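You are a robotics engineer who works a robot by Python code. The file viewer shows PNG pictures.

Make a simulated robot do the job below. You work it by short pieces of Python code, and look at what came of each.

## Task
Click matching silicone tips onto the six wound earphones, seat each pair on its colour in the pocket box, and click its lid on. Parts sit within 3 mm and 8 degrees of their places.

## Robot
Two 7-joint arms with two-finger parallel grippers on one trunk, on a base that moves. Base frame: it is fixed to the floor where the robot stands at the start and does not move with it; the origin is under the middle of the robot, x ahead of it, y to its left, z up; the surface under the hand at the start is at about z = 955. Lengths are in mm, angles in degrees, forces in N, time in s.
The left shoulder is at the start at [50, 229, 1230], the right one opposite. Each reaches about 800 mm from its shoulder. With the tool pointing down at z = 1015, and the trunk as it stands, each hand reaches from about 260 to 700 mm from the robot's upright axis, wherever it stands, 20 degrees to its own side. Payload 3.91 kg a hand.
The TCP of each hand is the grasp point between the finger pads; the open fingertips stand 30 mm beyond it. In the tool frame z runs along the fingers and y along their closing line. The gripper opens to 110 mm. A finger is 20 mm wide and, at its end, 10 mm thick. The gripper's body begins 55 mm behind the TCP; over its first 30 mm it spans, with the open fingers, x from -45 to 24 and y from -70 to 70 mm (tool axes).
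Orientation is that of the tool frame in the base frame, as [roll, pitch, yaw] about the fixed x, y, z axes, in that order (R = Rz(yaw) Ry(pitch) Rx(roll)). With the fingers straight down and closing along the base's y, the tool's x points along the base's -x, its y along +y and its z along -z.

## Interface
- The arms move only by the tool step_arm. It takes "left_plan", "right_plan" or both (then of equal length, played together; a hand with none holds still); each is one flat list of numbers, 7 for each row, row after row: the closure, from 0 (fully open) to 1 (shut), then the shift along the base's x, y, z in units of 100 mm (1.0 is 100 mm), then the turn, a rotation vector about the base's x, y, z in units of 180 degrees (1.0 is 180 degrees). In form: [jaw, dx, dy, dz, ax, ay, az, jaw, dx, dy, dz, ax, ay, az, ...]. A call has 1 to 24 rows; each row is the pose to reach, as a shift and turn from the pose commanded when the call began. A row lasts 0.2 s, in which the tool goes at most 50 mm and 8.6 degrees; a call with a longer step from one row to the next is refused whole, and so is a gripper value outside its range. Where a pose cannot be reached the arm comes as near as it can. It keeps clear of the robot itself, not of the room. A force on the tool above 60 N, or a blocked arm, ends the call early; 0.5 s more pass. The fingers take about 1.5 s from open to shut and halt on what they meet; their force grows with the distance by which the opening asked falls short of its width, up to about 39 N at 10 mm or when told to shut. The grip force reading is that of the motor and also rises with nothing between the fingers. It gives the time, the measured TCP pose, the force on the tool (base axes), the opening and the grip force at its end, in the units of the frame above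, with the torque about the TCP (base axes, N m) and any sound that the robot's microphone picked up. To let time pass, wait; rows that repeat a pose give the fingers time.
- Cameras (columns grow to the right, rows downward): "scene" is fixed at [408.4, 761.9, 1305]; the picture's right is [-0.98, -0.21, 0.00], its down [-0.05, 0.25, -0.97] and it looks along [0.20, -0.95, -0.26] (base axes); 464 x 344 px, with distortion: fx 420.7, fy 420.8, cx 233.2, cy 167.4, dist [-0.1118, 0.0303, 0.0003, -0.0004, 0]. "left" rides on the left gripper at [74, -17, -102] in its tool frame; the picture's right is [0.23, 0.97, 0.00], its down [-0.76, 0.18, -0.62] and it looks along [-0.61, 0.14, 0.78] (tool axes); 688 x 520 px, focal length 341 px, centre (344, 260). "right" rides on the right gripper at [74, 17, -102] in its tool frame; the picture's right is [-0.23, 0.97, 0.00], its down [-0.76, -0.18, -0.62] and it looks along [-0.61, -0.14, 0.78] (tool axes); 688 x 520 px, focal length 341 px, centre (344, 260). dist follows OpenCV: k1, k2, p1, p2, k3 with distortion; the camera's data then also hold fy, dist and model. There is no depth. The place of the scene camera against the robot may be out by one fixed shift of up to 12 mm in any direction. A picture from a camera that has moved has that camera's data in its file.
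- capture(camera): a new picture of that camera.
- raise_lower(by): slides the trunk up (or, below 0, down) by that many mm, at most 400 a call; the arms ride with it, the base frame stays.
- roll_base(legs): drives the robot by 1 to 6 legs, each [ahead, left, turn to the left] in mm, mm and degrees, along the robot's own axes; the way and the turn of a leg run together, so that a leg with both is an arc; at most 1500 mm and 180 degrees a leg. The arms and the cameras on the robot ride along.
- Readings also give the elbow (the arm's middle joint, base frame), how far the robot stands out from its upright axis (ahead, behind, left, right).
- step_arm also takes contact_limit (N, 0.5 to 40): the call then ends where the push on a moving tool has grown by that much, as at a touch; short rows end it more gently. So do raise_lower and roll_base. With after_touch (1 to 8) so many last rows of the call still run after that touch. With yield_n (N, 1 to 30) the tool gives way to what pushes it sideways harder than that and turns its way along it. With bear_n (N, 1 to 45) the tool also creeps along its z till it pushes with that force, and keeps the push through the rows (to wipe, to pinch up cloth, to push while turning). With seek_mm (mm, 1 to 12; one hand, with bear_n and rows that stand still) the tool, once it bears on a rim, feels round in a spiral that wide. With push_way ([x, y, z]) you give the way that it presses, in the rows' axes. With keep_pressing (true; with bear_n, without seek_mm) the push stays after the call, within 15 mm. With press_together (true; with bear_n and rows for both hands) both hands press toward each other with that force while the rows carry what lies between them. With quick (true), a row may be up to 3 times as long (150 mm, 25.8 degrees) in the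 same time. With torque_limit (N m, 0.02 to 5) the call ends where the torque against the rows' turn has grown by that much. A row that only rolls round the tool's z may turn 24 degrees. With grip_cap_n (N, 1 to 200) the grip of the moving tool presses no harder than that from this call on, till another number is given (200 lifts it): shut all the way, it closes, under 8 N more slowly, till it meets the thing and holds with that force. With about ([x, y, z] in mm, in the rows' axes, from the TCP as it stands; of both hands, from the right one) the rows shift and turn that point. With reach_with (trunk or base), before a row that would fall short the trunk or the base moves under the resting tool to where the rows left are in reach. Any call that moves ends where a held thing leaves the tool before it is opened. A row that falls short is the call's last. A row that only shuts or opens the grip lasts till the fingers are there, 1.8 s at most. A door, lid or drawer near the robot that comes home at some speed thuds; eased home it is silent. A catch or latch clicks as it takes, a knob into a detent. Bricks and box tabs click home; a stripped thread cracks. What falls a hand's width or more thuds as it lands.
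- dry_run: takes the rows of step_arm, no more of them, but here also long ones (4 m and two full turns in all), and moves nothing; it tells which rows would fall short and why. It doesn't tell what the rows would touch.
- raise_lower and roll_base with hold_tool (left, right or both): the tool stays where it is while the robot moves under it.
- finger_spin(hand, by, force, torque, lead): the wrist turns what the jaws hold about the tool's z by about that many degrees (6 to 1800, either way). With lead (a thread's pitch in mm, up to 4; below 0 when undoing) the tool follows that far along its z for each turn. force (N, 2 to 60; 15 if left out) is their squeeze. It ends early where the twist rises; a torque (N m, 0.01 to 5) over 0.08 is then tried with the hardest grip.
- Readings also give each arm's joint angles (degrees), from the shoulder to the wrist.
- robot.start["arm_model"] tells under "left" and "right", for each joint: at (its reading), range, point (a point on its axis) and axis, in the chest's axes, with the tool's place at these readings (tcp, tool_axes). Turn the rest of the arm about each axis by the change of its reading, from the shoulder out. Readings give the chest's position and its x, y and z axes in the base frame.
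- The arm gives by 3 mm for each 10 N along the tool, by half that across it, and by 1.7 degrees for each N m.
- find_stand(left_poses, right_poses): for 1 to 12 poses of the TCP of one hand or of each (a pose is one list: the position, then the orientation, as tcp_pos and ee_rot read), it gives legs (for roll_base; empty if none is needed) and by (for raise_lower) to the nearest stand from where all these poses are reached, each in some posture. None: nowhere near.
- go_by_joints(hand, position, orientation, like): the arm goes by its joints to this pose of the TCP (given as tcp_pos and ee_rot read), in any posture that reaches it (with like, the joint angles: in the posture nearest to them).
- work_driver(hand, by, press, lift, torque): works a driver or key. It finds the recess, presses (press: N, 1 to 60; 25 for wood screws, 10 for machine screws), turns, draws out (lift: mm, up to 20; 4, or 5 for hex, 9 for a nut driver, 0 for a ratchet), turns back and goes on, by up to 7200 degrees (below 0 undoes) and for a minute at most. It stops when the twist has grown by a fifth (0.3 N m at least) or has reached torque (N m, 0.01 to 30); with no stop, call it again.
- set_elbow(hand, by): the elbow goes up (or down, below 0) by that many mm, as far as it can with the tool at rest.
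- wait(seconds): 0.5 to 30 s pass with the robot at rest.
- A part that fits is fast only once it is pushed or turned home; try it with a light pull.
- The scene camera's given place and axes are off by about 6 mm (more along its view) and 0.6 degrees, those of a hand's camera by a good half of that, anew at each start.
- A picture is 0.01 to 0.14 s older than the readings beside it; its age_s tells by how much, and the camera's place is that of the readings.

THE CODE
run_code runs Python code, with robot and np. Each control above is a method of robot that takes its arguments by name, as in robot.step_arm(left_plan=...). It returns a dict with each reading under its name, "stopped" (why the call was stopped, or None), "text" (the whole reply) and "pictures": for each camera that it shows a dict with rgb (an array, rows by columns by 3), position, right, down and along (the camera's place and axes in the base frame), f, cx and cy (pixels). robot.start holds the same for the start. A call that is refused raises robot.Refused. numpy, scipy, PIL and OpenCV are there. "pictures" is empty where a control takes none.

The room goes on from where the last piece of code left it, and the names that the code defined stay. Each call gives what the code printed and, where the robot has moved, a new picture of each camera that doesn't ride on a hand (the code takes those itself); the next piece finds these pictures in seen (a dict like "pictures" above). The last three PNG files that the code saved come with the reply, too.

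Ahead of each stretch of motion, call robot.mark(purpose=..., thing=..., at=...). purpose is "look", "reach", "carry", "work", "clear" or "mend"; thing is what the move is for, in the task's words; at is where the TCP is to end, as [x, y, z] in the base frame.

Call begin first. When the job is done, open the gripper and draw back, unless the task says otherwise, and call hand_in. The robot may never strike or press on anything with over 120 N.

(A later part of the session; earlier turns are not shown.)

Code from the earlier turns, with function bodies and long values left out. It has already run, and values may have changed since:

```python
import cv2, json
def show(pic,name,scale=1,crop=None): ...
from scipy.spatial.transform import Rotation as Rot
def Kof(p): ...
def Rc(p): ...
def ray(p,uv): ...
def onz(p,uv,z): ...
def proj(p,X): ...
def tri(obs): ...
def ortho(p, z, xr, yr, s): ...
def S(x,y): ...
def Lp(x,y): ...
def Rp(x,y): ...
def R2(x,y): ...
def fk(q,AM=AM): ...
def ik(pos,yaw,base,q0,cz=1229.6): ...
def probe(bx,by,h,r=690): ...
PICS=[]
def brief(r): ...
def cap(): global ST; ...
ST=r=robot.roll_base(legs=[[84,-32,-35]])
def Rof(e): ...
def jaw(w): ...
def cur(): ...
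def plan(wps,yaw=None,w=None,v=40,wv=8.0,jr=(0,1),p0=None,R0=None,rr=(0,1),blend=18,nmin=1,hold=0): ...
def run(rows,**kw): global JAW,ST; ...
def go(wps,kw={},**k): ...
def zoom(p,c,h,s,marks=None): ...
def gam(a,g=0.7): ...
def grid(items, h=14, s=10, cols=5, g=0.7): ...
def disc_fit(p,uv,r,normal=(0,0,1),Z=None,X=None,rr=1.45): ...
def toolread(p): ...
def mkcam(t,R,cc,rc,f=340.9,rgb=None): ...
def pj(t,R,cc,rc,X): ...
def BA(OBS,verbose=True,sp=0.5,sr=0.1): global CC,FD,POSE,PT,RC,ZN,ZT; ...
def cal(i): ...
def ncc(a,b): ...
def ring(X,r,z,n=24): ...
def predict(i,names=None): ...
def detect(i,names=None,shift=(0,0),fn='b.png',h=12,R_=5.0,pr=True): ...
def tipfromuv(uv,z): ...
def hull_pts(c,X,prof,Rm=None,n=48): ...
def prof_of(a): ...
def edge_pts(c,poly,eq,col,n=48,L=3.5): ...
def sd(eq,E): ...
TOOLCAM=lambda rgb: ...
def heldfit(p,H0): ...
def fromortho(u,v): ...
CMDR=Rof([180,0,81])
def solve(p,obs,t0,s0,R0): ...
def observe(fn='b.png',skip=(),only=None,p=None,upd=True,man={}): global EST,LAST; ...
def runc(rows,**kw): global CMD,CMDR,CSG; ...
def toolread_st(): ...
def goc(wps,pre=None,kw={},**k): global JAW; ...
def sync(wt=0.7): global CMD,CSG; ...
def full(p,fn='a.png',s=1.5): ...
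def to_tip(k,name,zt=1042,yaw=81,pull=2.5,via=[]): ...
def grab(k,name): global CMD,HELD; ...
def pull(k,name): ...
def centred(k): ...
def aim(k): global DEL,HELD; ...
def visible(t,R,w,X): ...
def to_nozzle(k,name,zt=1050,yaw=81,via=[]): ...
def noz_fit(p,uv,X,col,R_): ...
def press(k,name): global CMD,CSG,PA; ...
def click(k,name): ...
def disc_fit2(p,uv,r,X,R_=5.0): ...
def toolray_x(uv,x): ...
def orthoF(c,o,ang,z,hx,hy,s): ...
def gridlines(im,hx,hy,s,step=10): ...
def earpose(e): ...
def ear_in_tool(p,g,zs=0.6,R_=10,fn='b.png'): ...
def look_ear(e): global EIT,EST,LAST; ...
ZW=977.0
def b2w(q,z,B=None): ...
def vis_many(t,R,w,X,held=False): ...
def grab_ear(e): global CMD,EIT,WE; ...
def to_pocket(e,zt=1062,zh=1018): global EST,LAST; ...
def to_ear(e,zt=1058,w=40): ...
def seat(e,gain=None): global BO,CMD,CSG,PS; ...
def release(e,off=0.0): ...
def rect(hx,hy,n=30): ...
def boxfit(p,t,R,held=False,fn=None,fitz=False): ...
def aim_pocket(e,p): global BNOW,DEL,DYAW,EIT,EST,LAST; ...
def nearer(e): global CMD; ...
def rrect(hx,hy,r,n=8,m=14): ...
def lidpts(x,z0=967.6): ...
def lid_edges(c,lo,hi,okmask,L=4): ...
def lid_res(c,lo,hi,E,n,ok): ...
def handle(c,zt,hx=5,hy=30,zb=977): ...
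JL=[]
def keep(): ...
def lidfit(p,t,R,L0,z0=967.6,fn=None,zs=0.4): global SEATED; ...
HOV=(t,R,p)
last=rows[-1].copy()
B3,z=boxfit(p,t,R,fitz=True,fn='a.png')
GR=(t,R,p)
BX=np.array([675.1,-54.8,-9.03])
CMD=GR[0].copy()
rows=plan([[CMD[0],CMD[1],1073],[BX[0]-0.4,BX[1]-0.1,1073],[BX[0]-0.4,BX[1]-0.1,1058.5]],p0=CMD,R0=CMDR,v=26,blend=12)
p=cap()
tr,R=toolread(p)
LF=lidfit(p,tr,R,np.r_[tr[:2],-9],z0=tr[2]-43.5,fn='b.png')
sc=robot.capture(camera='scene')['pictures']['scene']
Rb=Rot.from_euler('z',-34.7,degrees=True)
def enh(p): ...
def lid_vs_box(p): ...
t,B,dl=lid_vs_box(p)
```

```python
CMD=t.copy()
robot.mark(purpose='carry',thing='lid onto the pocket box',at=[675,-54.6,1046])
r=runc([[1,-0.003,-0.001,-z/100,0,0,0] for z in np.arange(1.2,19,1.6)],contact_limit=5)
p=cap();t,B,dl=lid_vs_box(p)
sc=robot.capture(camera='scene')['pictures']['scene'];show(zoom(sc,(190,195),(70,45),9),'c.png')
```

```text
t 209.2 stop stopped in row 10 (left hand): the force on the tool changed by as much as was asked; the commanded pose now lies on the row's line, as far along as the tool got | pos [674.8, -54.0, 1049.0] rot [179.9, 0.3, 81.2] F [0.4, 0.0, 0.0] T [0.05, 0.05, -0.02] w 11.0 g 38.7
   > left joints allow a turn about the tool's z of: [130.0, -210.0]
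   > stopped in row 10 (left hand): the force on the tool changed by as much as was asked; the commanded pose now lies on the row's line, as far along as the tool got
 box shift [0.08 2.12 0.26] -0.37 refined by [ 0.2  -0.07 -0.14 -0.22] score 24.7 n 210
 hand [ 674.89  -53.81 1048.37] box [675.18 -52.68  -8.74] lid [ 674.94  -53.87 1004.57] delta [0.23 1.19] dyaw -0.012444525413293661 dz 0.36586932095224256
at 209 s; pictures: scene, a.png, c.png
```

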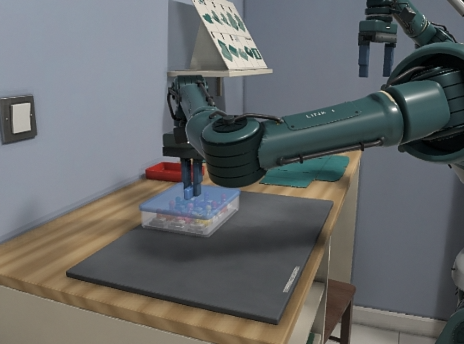

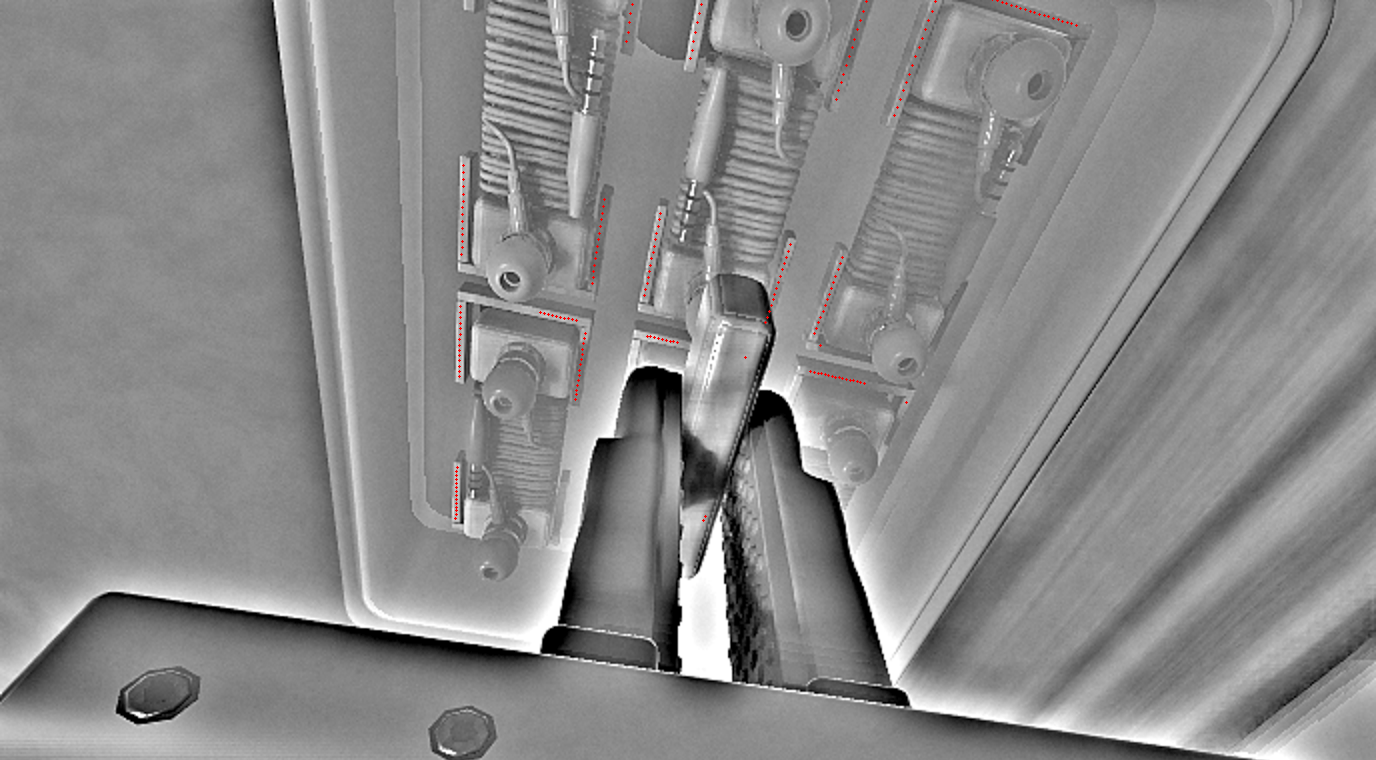

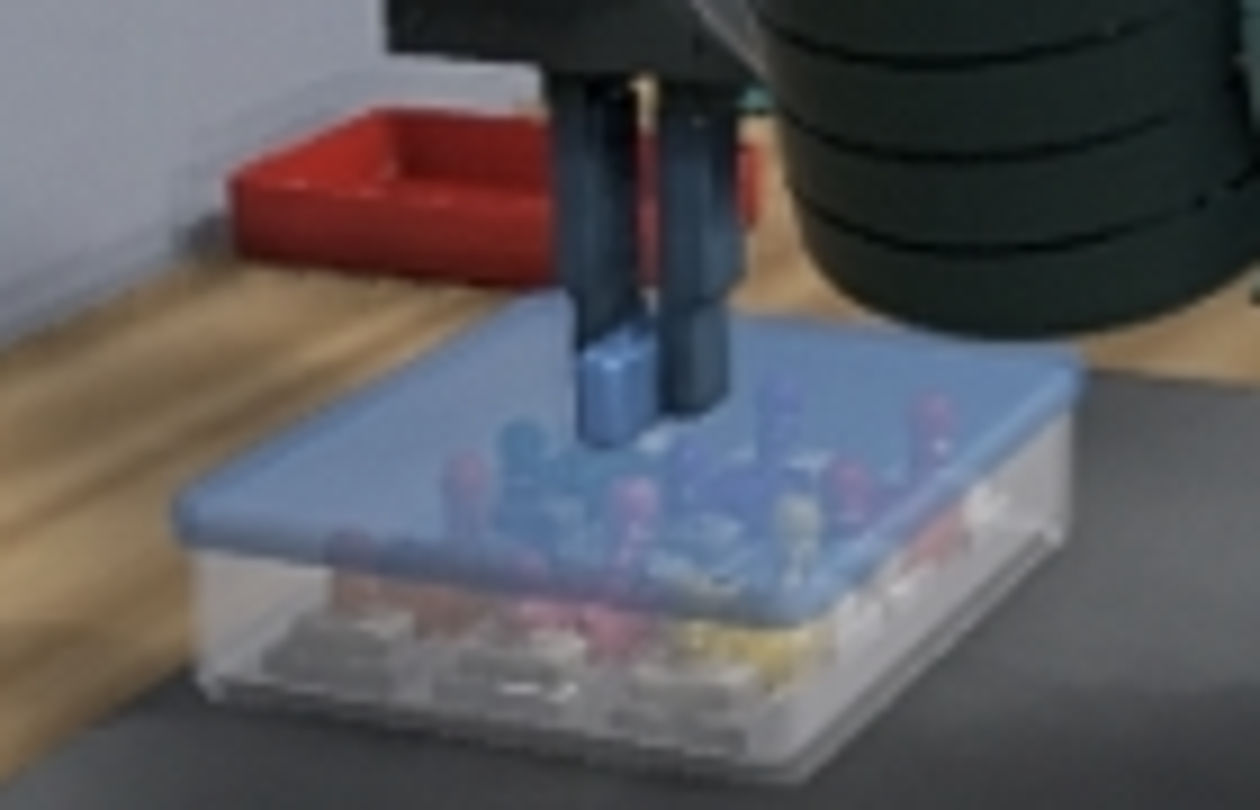

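```python
robot.mark(purpose='work',thing='click the lid on',at=[675,-54,1045.5])
r=runc([[1,0,0,-z/100,0,0,0] for z in np.arange(1.0,17,1.2)],contact_limit=28)
p=cap();t,B,dl=lid_vs_box(p);PL=p
LF=lidfit(p,t,toolread(p)[1],np.r_[t[:2],-9],z0=t[2]-43.5);print('lid in tool',toolread(p)[1].inv().apply(np.r_[LF[:2],t[2]-43.5+LF[3]]-t))
sc=robot.capture(camera='scene')['pictures']['scene'];show(zoom(sc,(190,195),(70,45),9),'c.png');SC1=sc
```

```text
t 212.3 stop None | pos [674.5, -54.2, 1048.0] rot [179.7, 0.3, 81.5] F [1.1, 0.7, 25.9] T [0.25, 0.3, -0.04] w 11.0 g 39.4
   > left joints allow a turn about the tool's z of: [130.0, -210.0]
   > heard: snap
 box shift [1.85 1.76 0.43] -1.33 refined by [ 0.06 -0.53 -0.29 -0.5 ] score 23.3 n 217
 hand [ 676.77  -54.55 1045.9 ] box [676.95 -53.04  -8.57] lid [ 676.98  -54.68 1002.1 ] delta [-0.03  1.64] dyaw 0.006007694923672702 dz 1.330059508485192
 lid [676.92 -54.6   -8.59  -0.66] 56 0.04
lid in tool [ 0.22 -0.1  44.16]
at 212 s; pictures: scene, a.png, c.png
```

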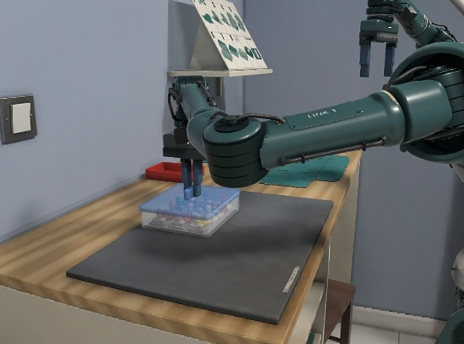

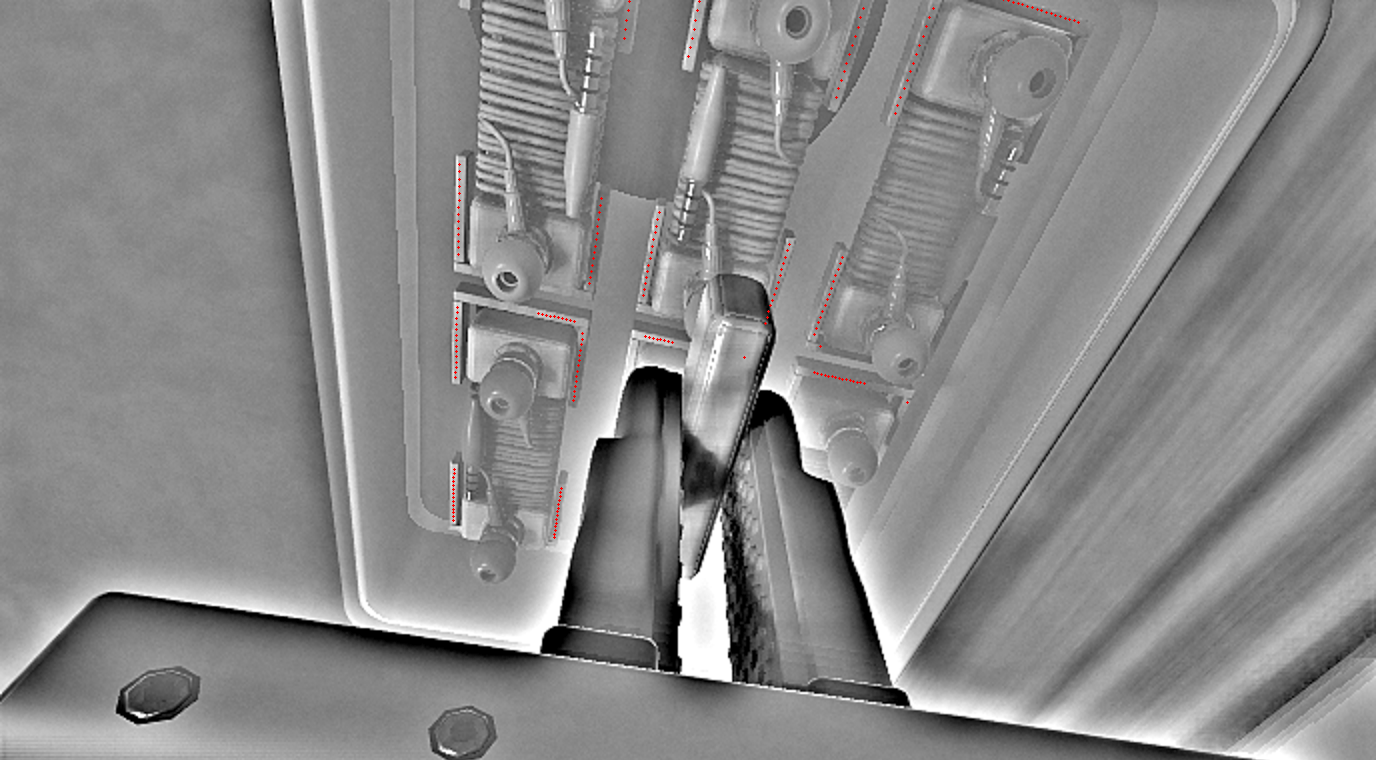

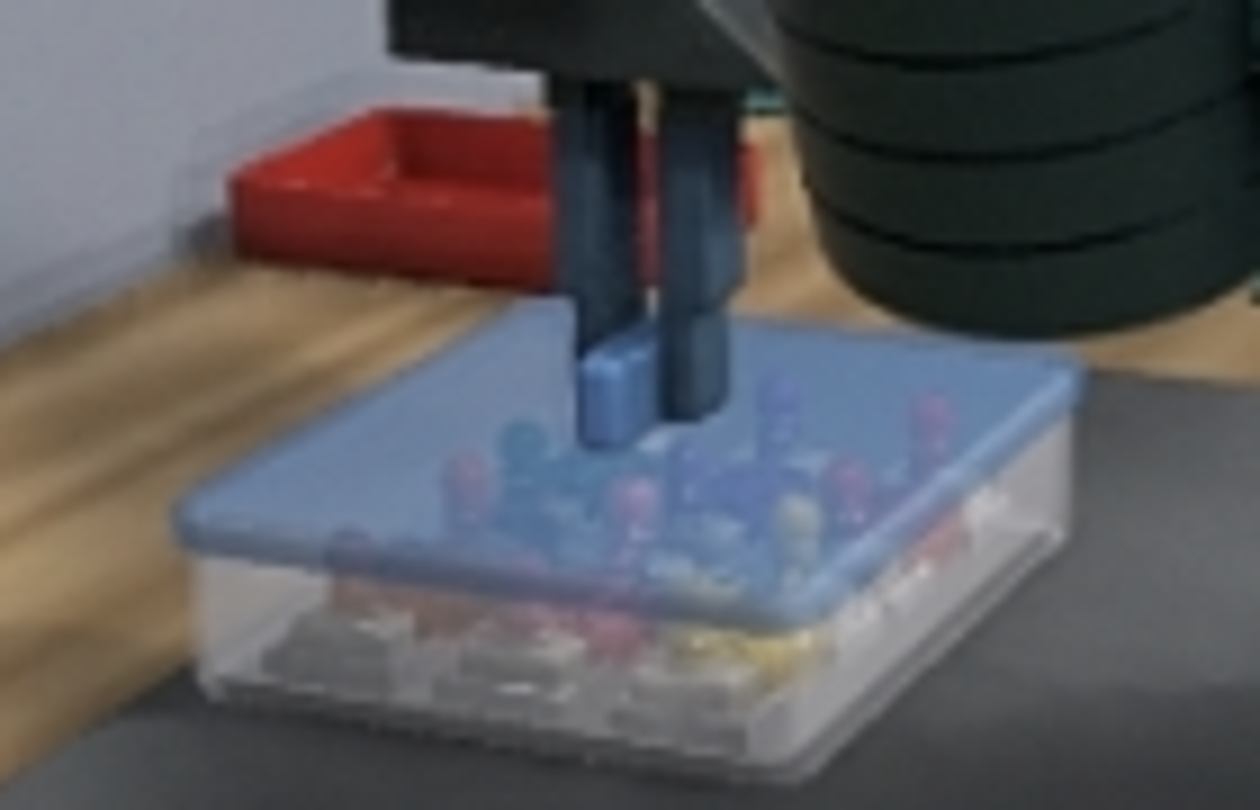

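```python
robot.mark(purpose='work',thing='light pull on the lid',at=[675,-54,1051])
r=runc([[1,0,0,z/100,0,0,0] for z in (4,9,14,17,19,20.5,20.5,20.5)])
p=cap();t,B,dl=lid_vs_box(p)
sc=robot.capture(camera='scene')['pictures']['scene'];show(np.vstack([zoom(SC1,(190,212),(60,30),9),zoom(sc,(190,212),(60,30),9)]),'c.png')
show(np.hstack([zoom(enh(PL),(300,150),(110,140),3),zoom(enh(p),(300,150),(110,140),3)]),'a.png')
```

```text
t 214.0 stop None | pos [674.6, -53.9, 1052.5] rot [179.8, 0.3, 81.3] F [-1.0, 0.2, -3.2] T [-0.01, 0.02, 0.01] w 11.0 g 39.1
   > left joints allow a turn about the tool's z of: [130.0, -210.0]
 box shift [2.21 0.11 0.31] 0.79 refined by [-0.03  0.64  0.34  0.46] score 17.2 n 208
 hand [ 674.62  -54.39 1051.31] box [677.31 -54.69  -8.69] lid [ 674.7   -54.51 1007.51] delta [ 2.61 -0.18] dyaw 0.03356205892315778 dz -0.7947089635788416
at 214 s; pictures: scene, c.png, a.png
```

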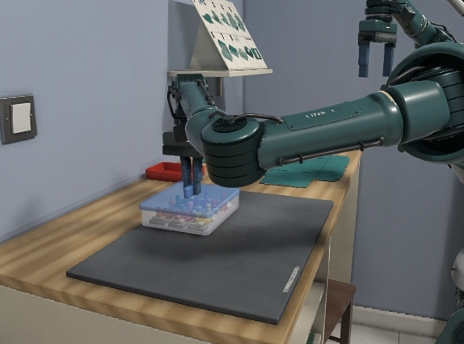

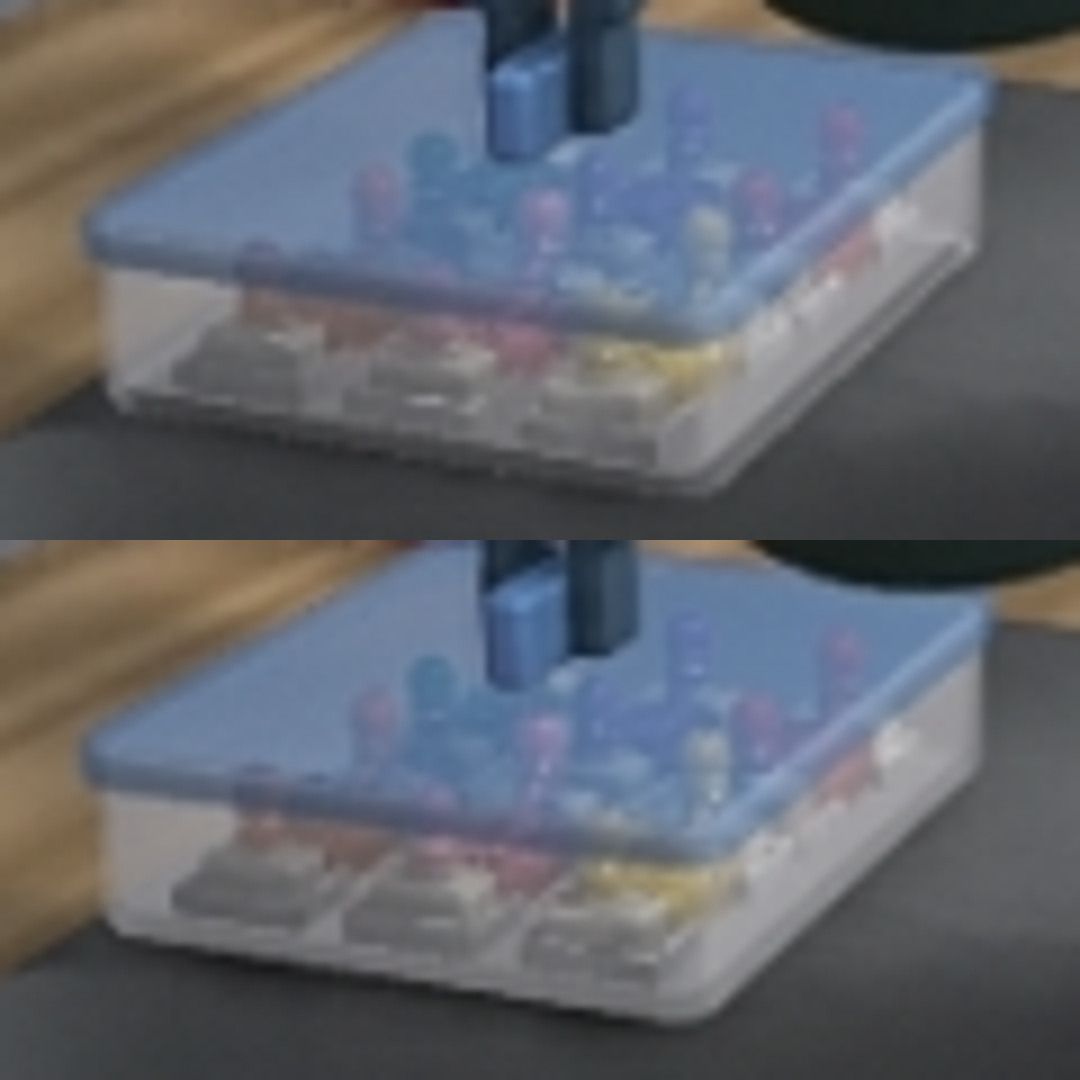

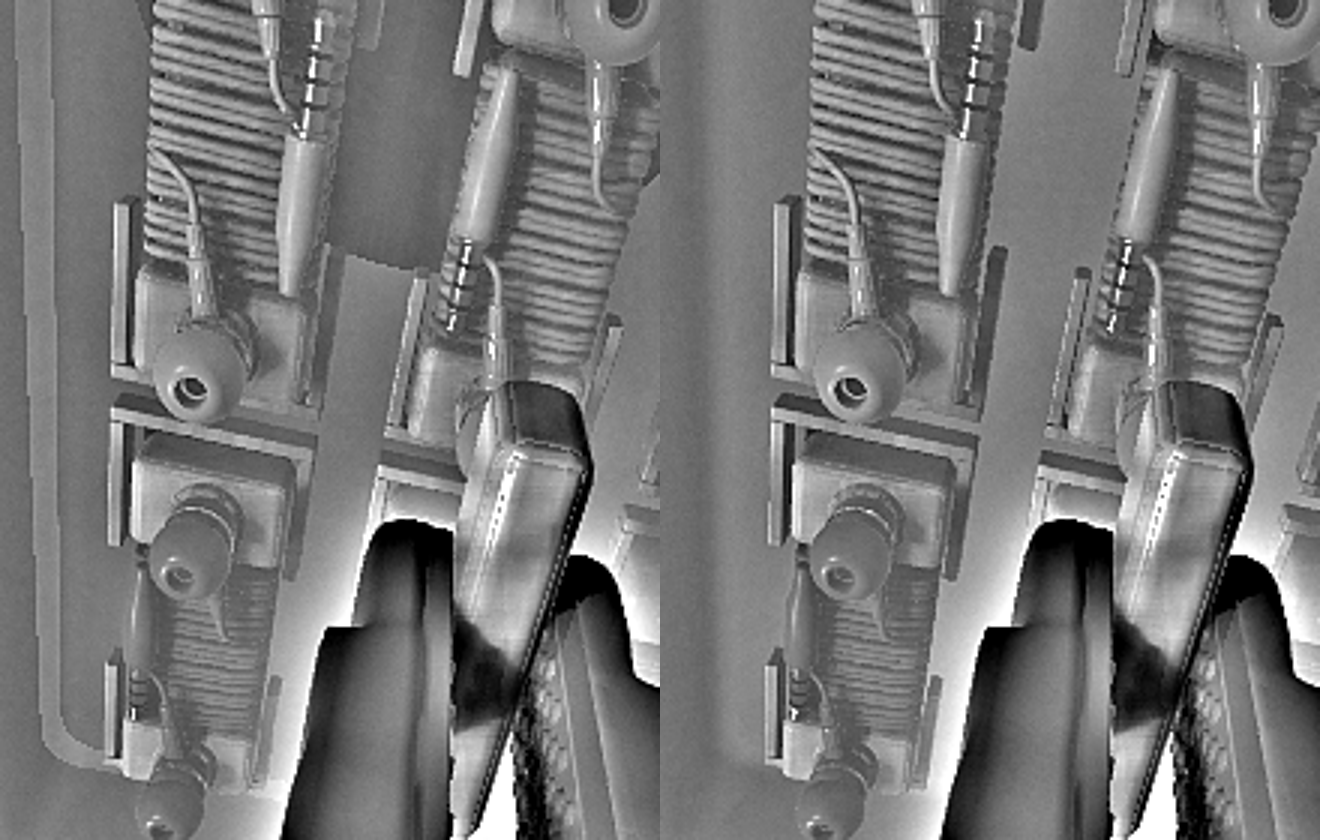

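```python
robot.mark(purpose='carry',thing='closed pocket box back on the board',at=[675,-54,1047.5])
r=runc([[1,0,0,-z/100,0,0,0] for z in np.arange(1.0,9.1,1.0)],contact_limit=4)
CMD=toolread_st()
robot.mark(purpose='clear',thing='lid of the pocket box',at=[625,-40,1160])
runc([[jaw(28),0,0,0,0,0,0]])
goc([[CMD[0],CMD[1],1100],[625,-40,1160]],w=110,jr=(0,0.9),v=30,blend=25,nmin=8)
p=cap();show(gam(zoom(p,(400,170),(170,150),4),0.9),'a.png')
sc=robot.capture(camera='scene')['pictures']['scene'];show(sc,'c.png',3)
```

```text
t 216.3 stop stopped in row 9 (left hand): the force on the tool changed by as much as was asked; the commanded pose now lies on the row's line, as far along as the tool got | pos [674.3, -54.0, 1048.2] rot [179.8, 0.3, 81.3] F [-0.2, 0.4, 0.3] T [-0.03, 0.0, 0.0] w 11.0 g 38.6
   > left joints allow a turn about the tool's z of: [130.0, -210.0]
   > stopped in row 9 (left hand): the force on the tool changed by as much as was asked; the commanded pose now lies on the row's line, as far along as the tool got
t 216.8 stop None | pos [674.3, -54.0, 1048.3] rot [179.7, 0.3, 81.3] F [-0.4, -0.1, -0.3] T [0.01, 0.03, -0.02] w 27.9 g 0.1
   > left joints allow a turn about the tool's z of: [130.0, -210.0]
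t 218.9 stop None | pos [626.1, -39.0, 1160.1] rot [179.6, 0.3, 81.0] F [0.0, 0.3, 0.0] T [0.01, 0.02, 0.03] w 109.4 g 0.0
   > left joints allow a turn about the tool's z of: [140.0, -190.0]
at 219 s; pictures: scene, a.png, c.png
```

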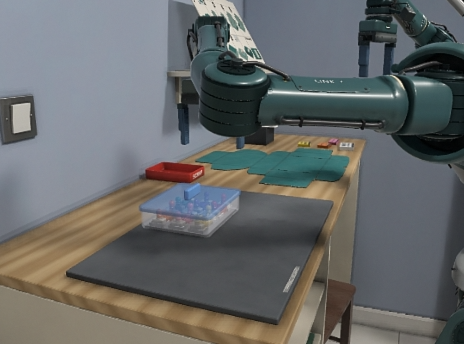

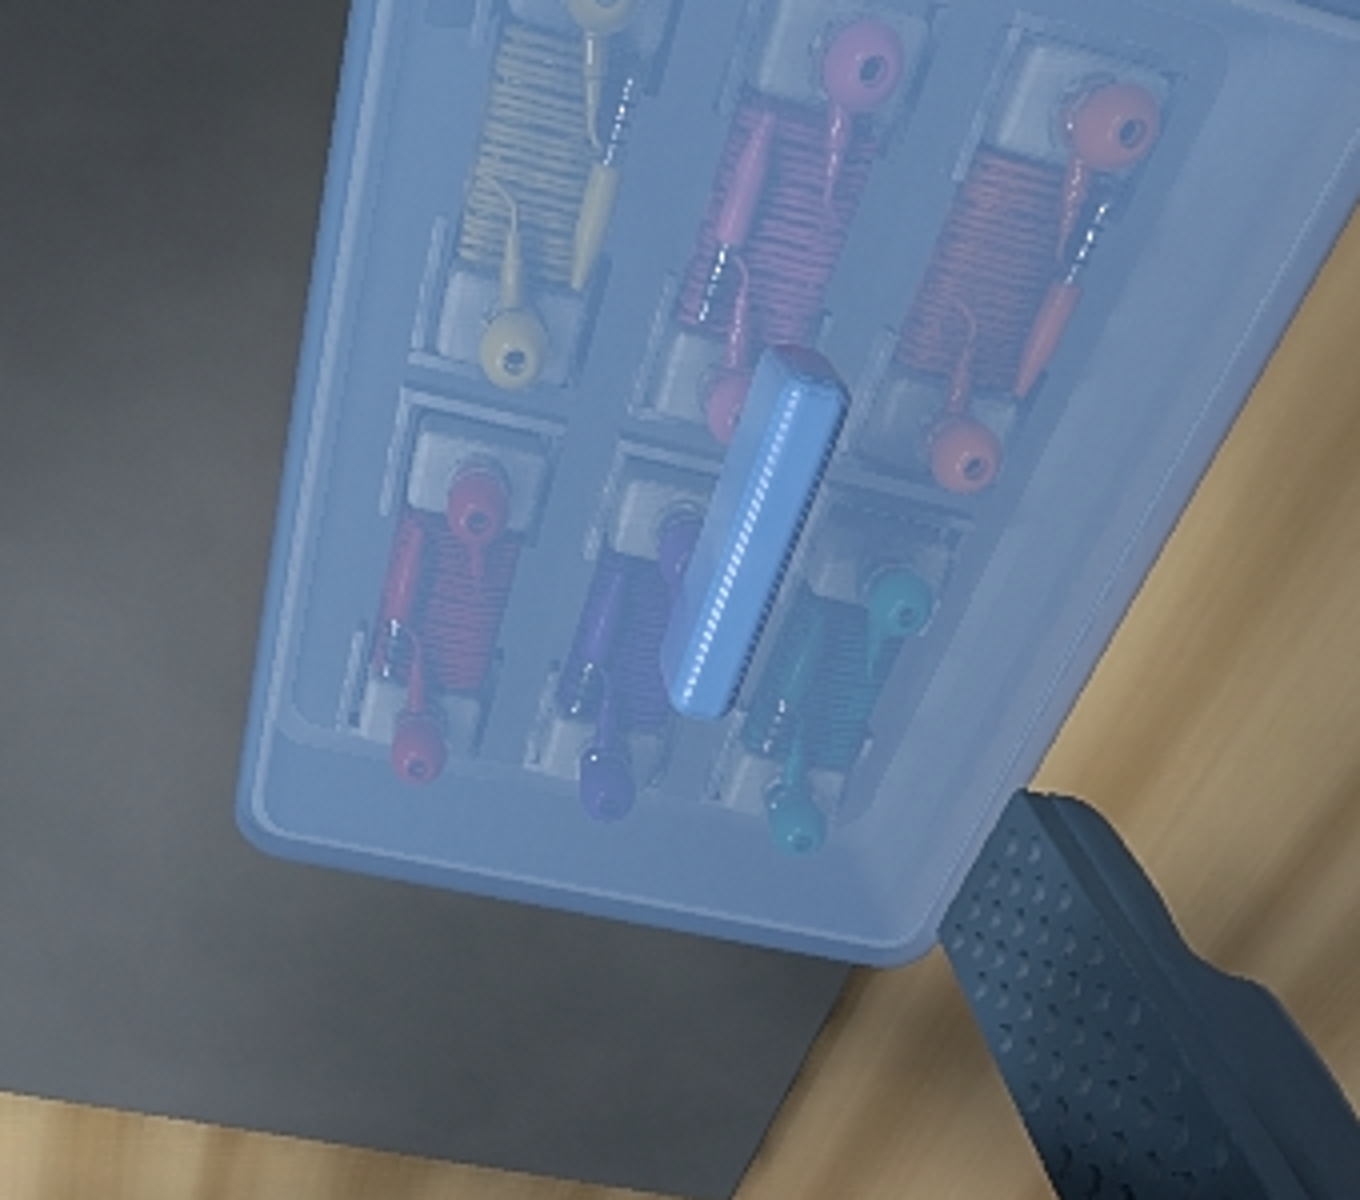

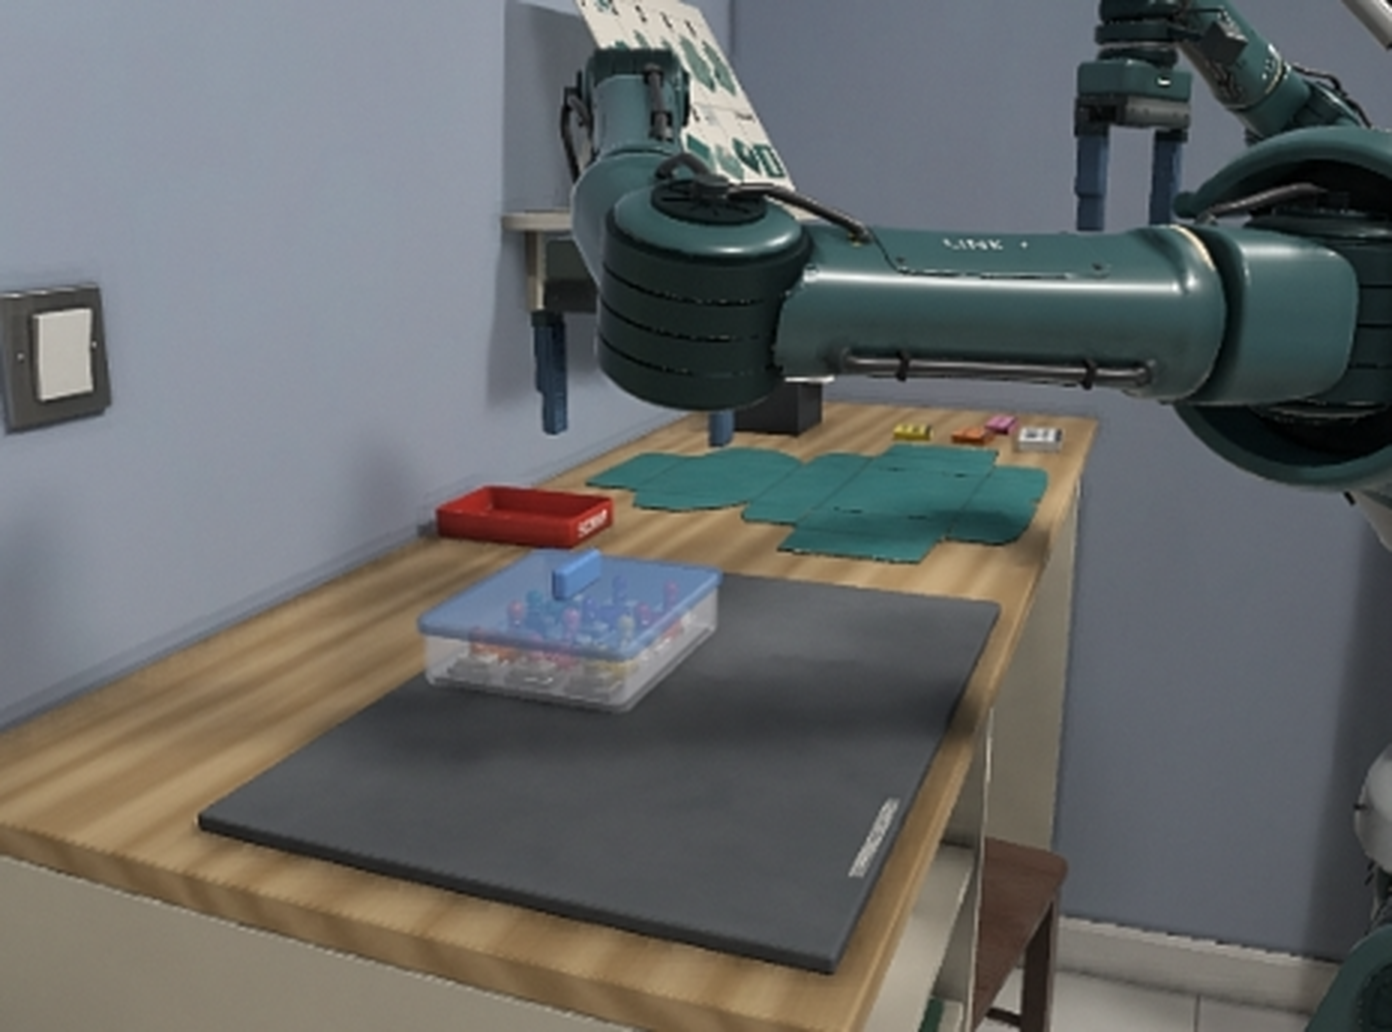

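Request:
hand_in()

```text
Handed in.
```

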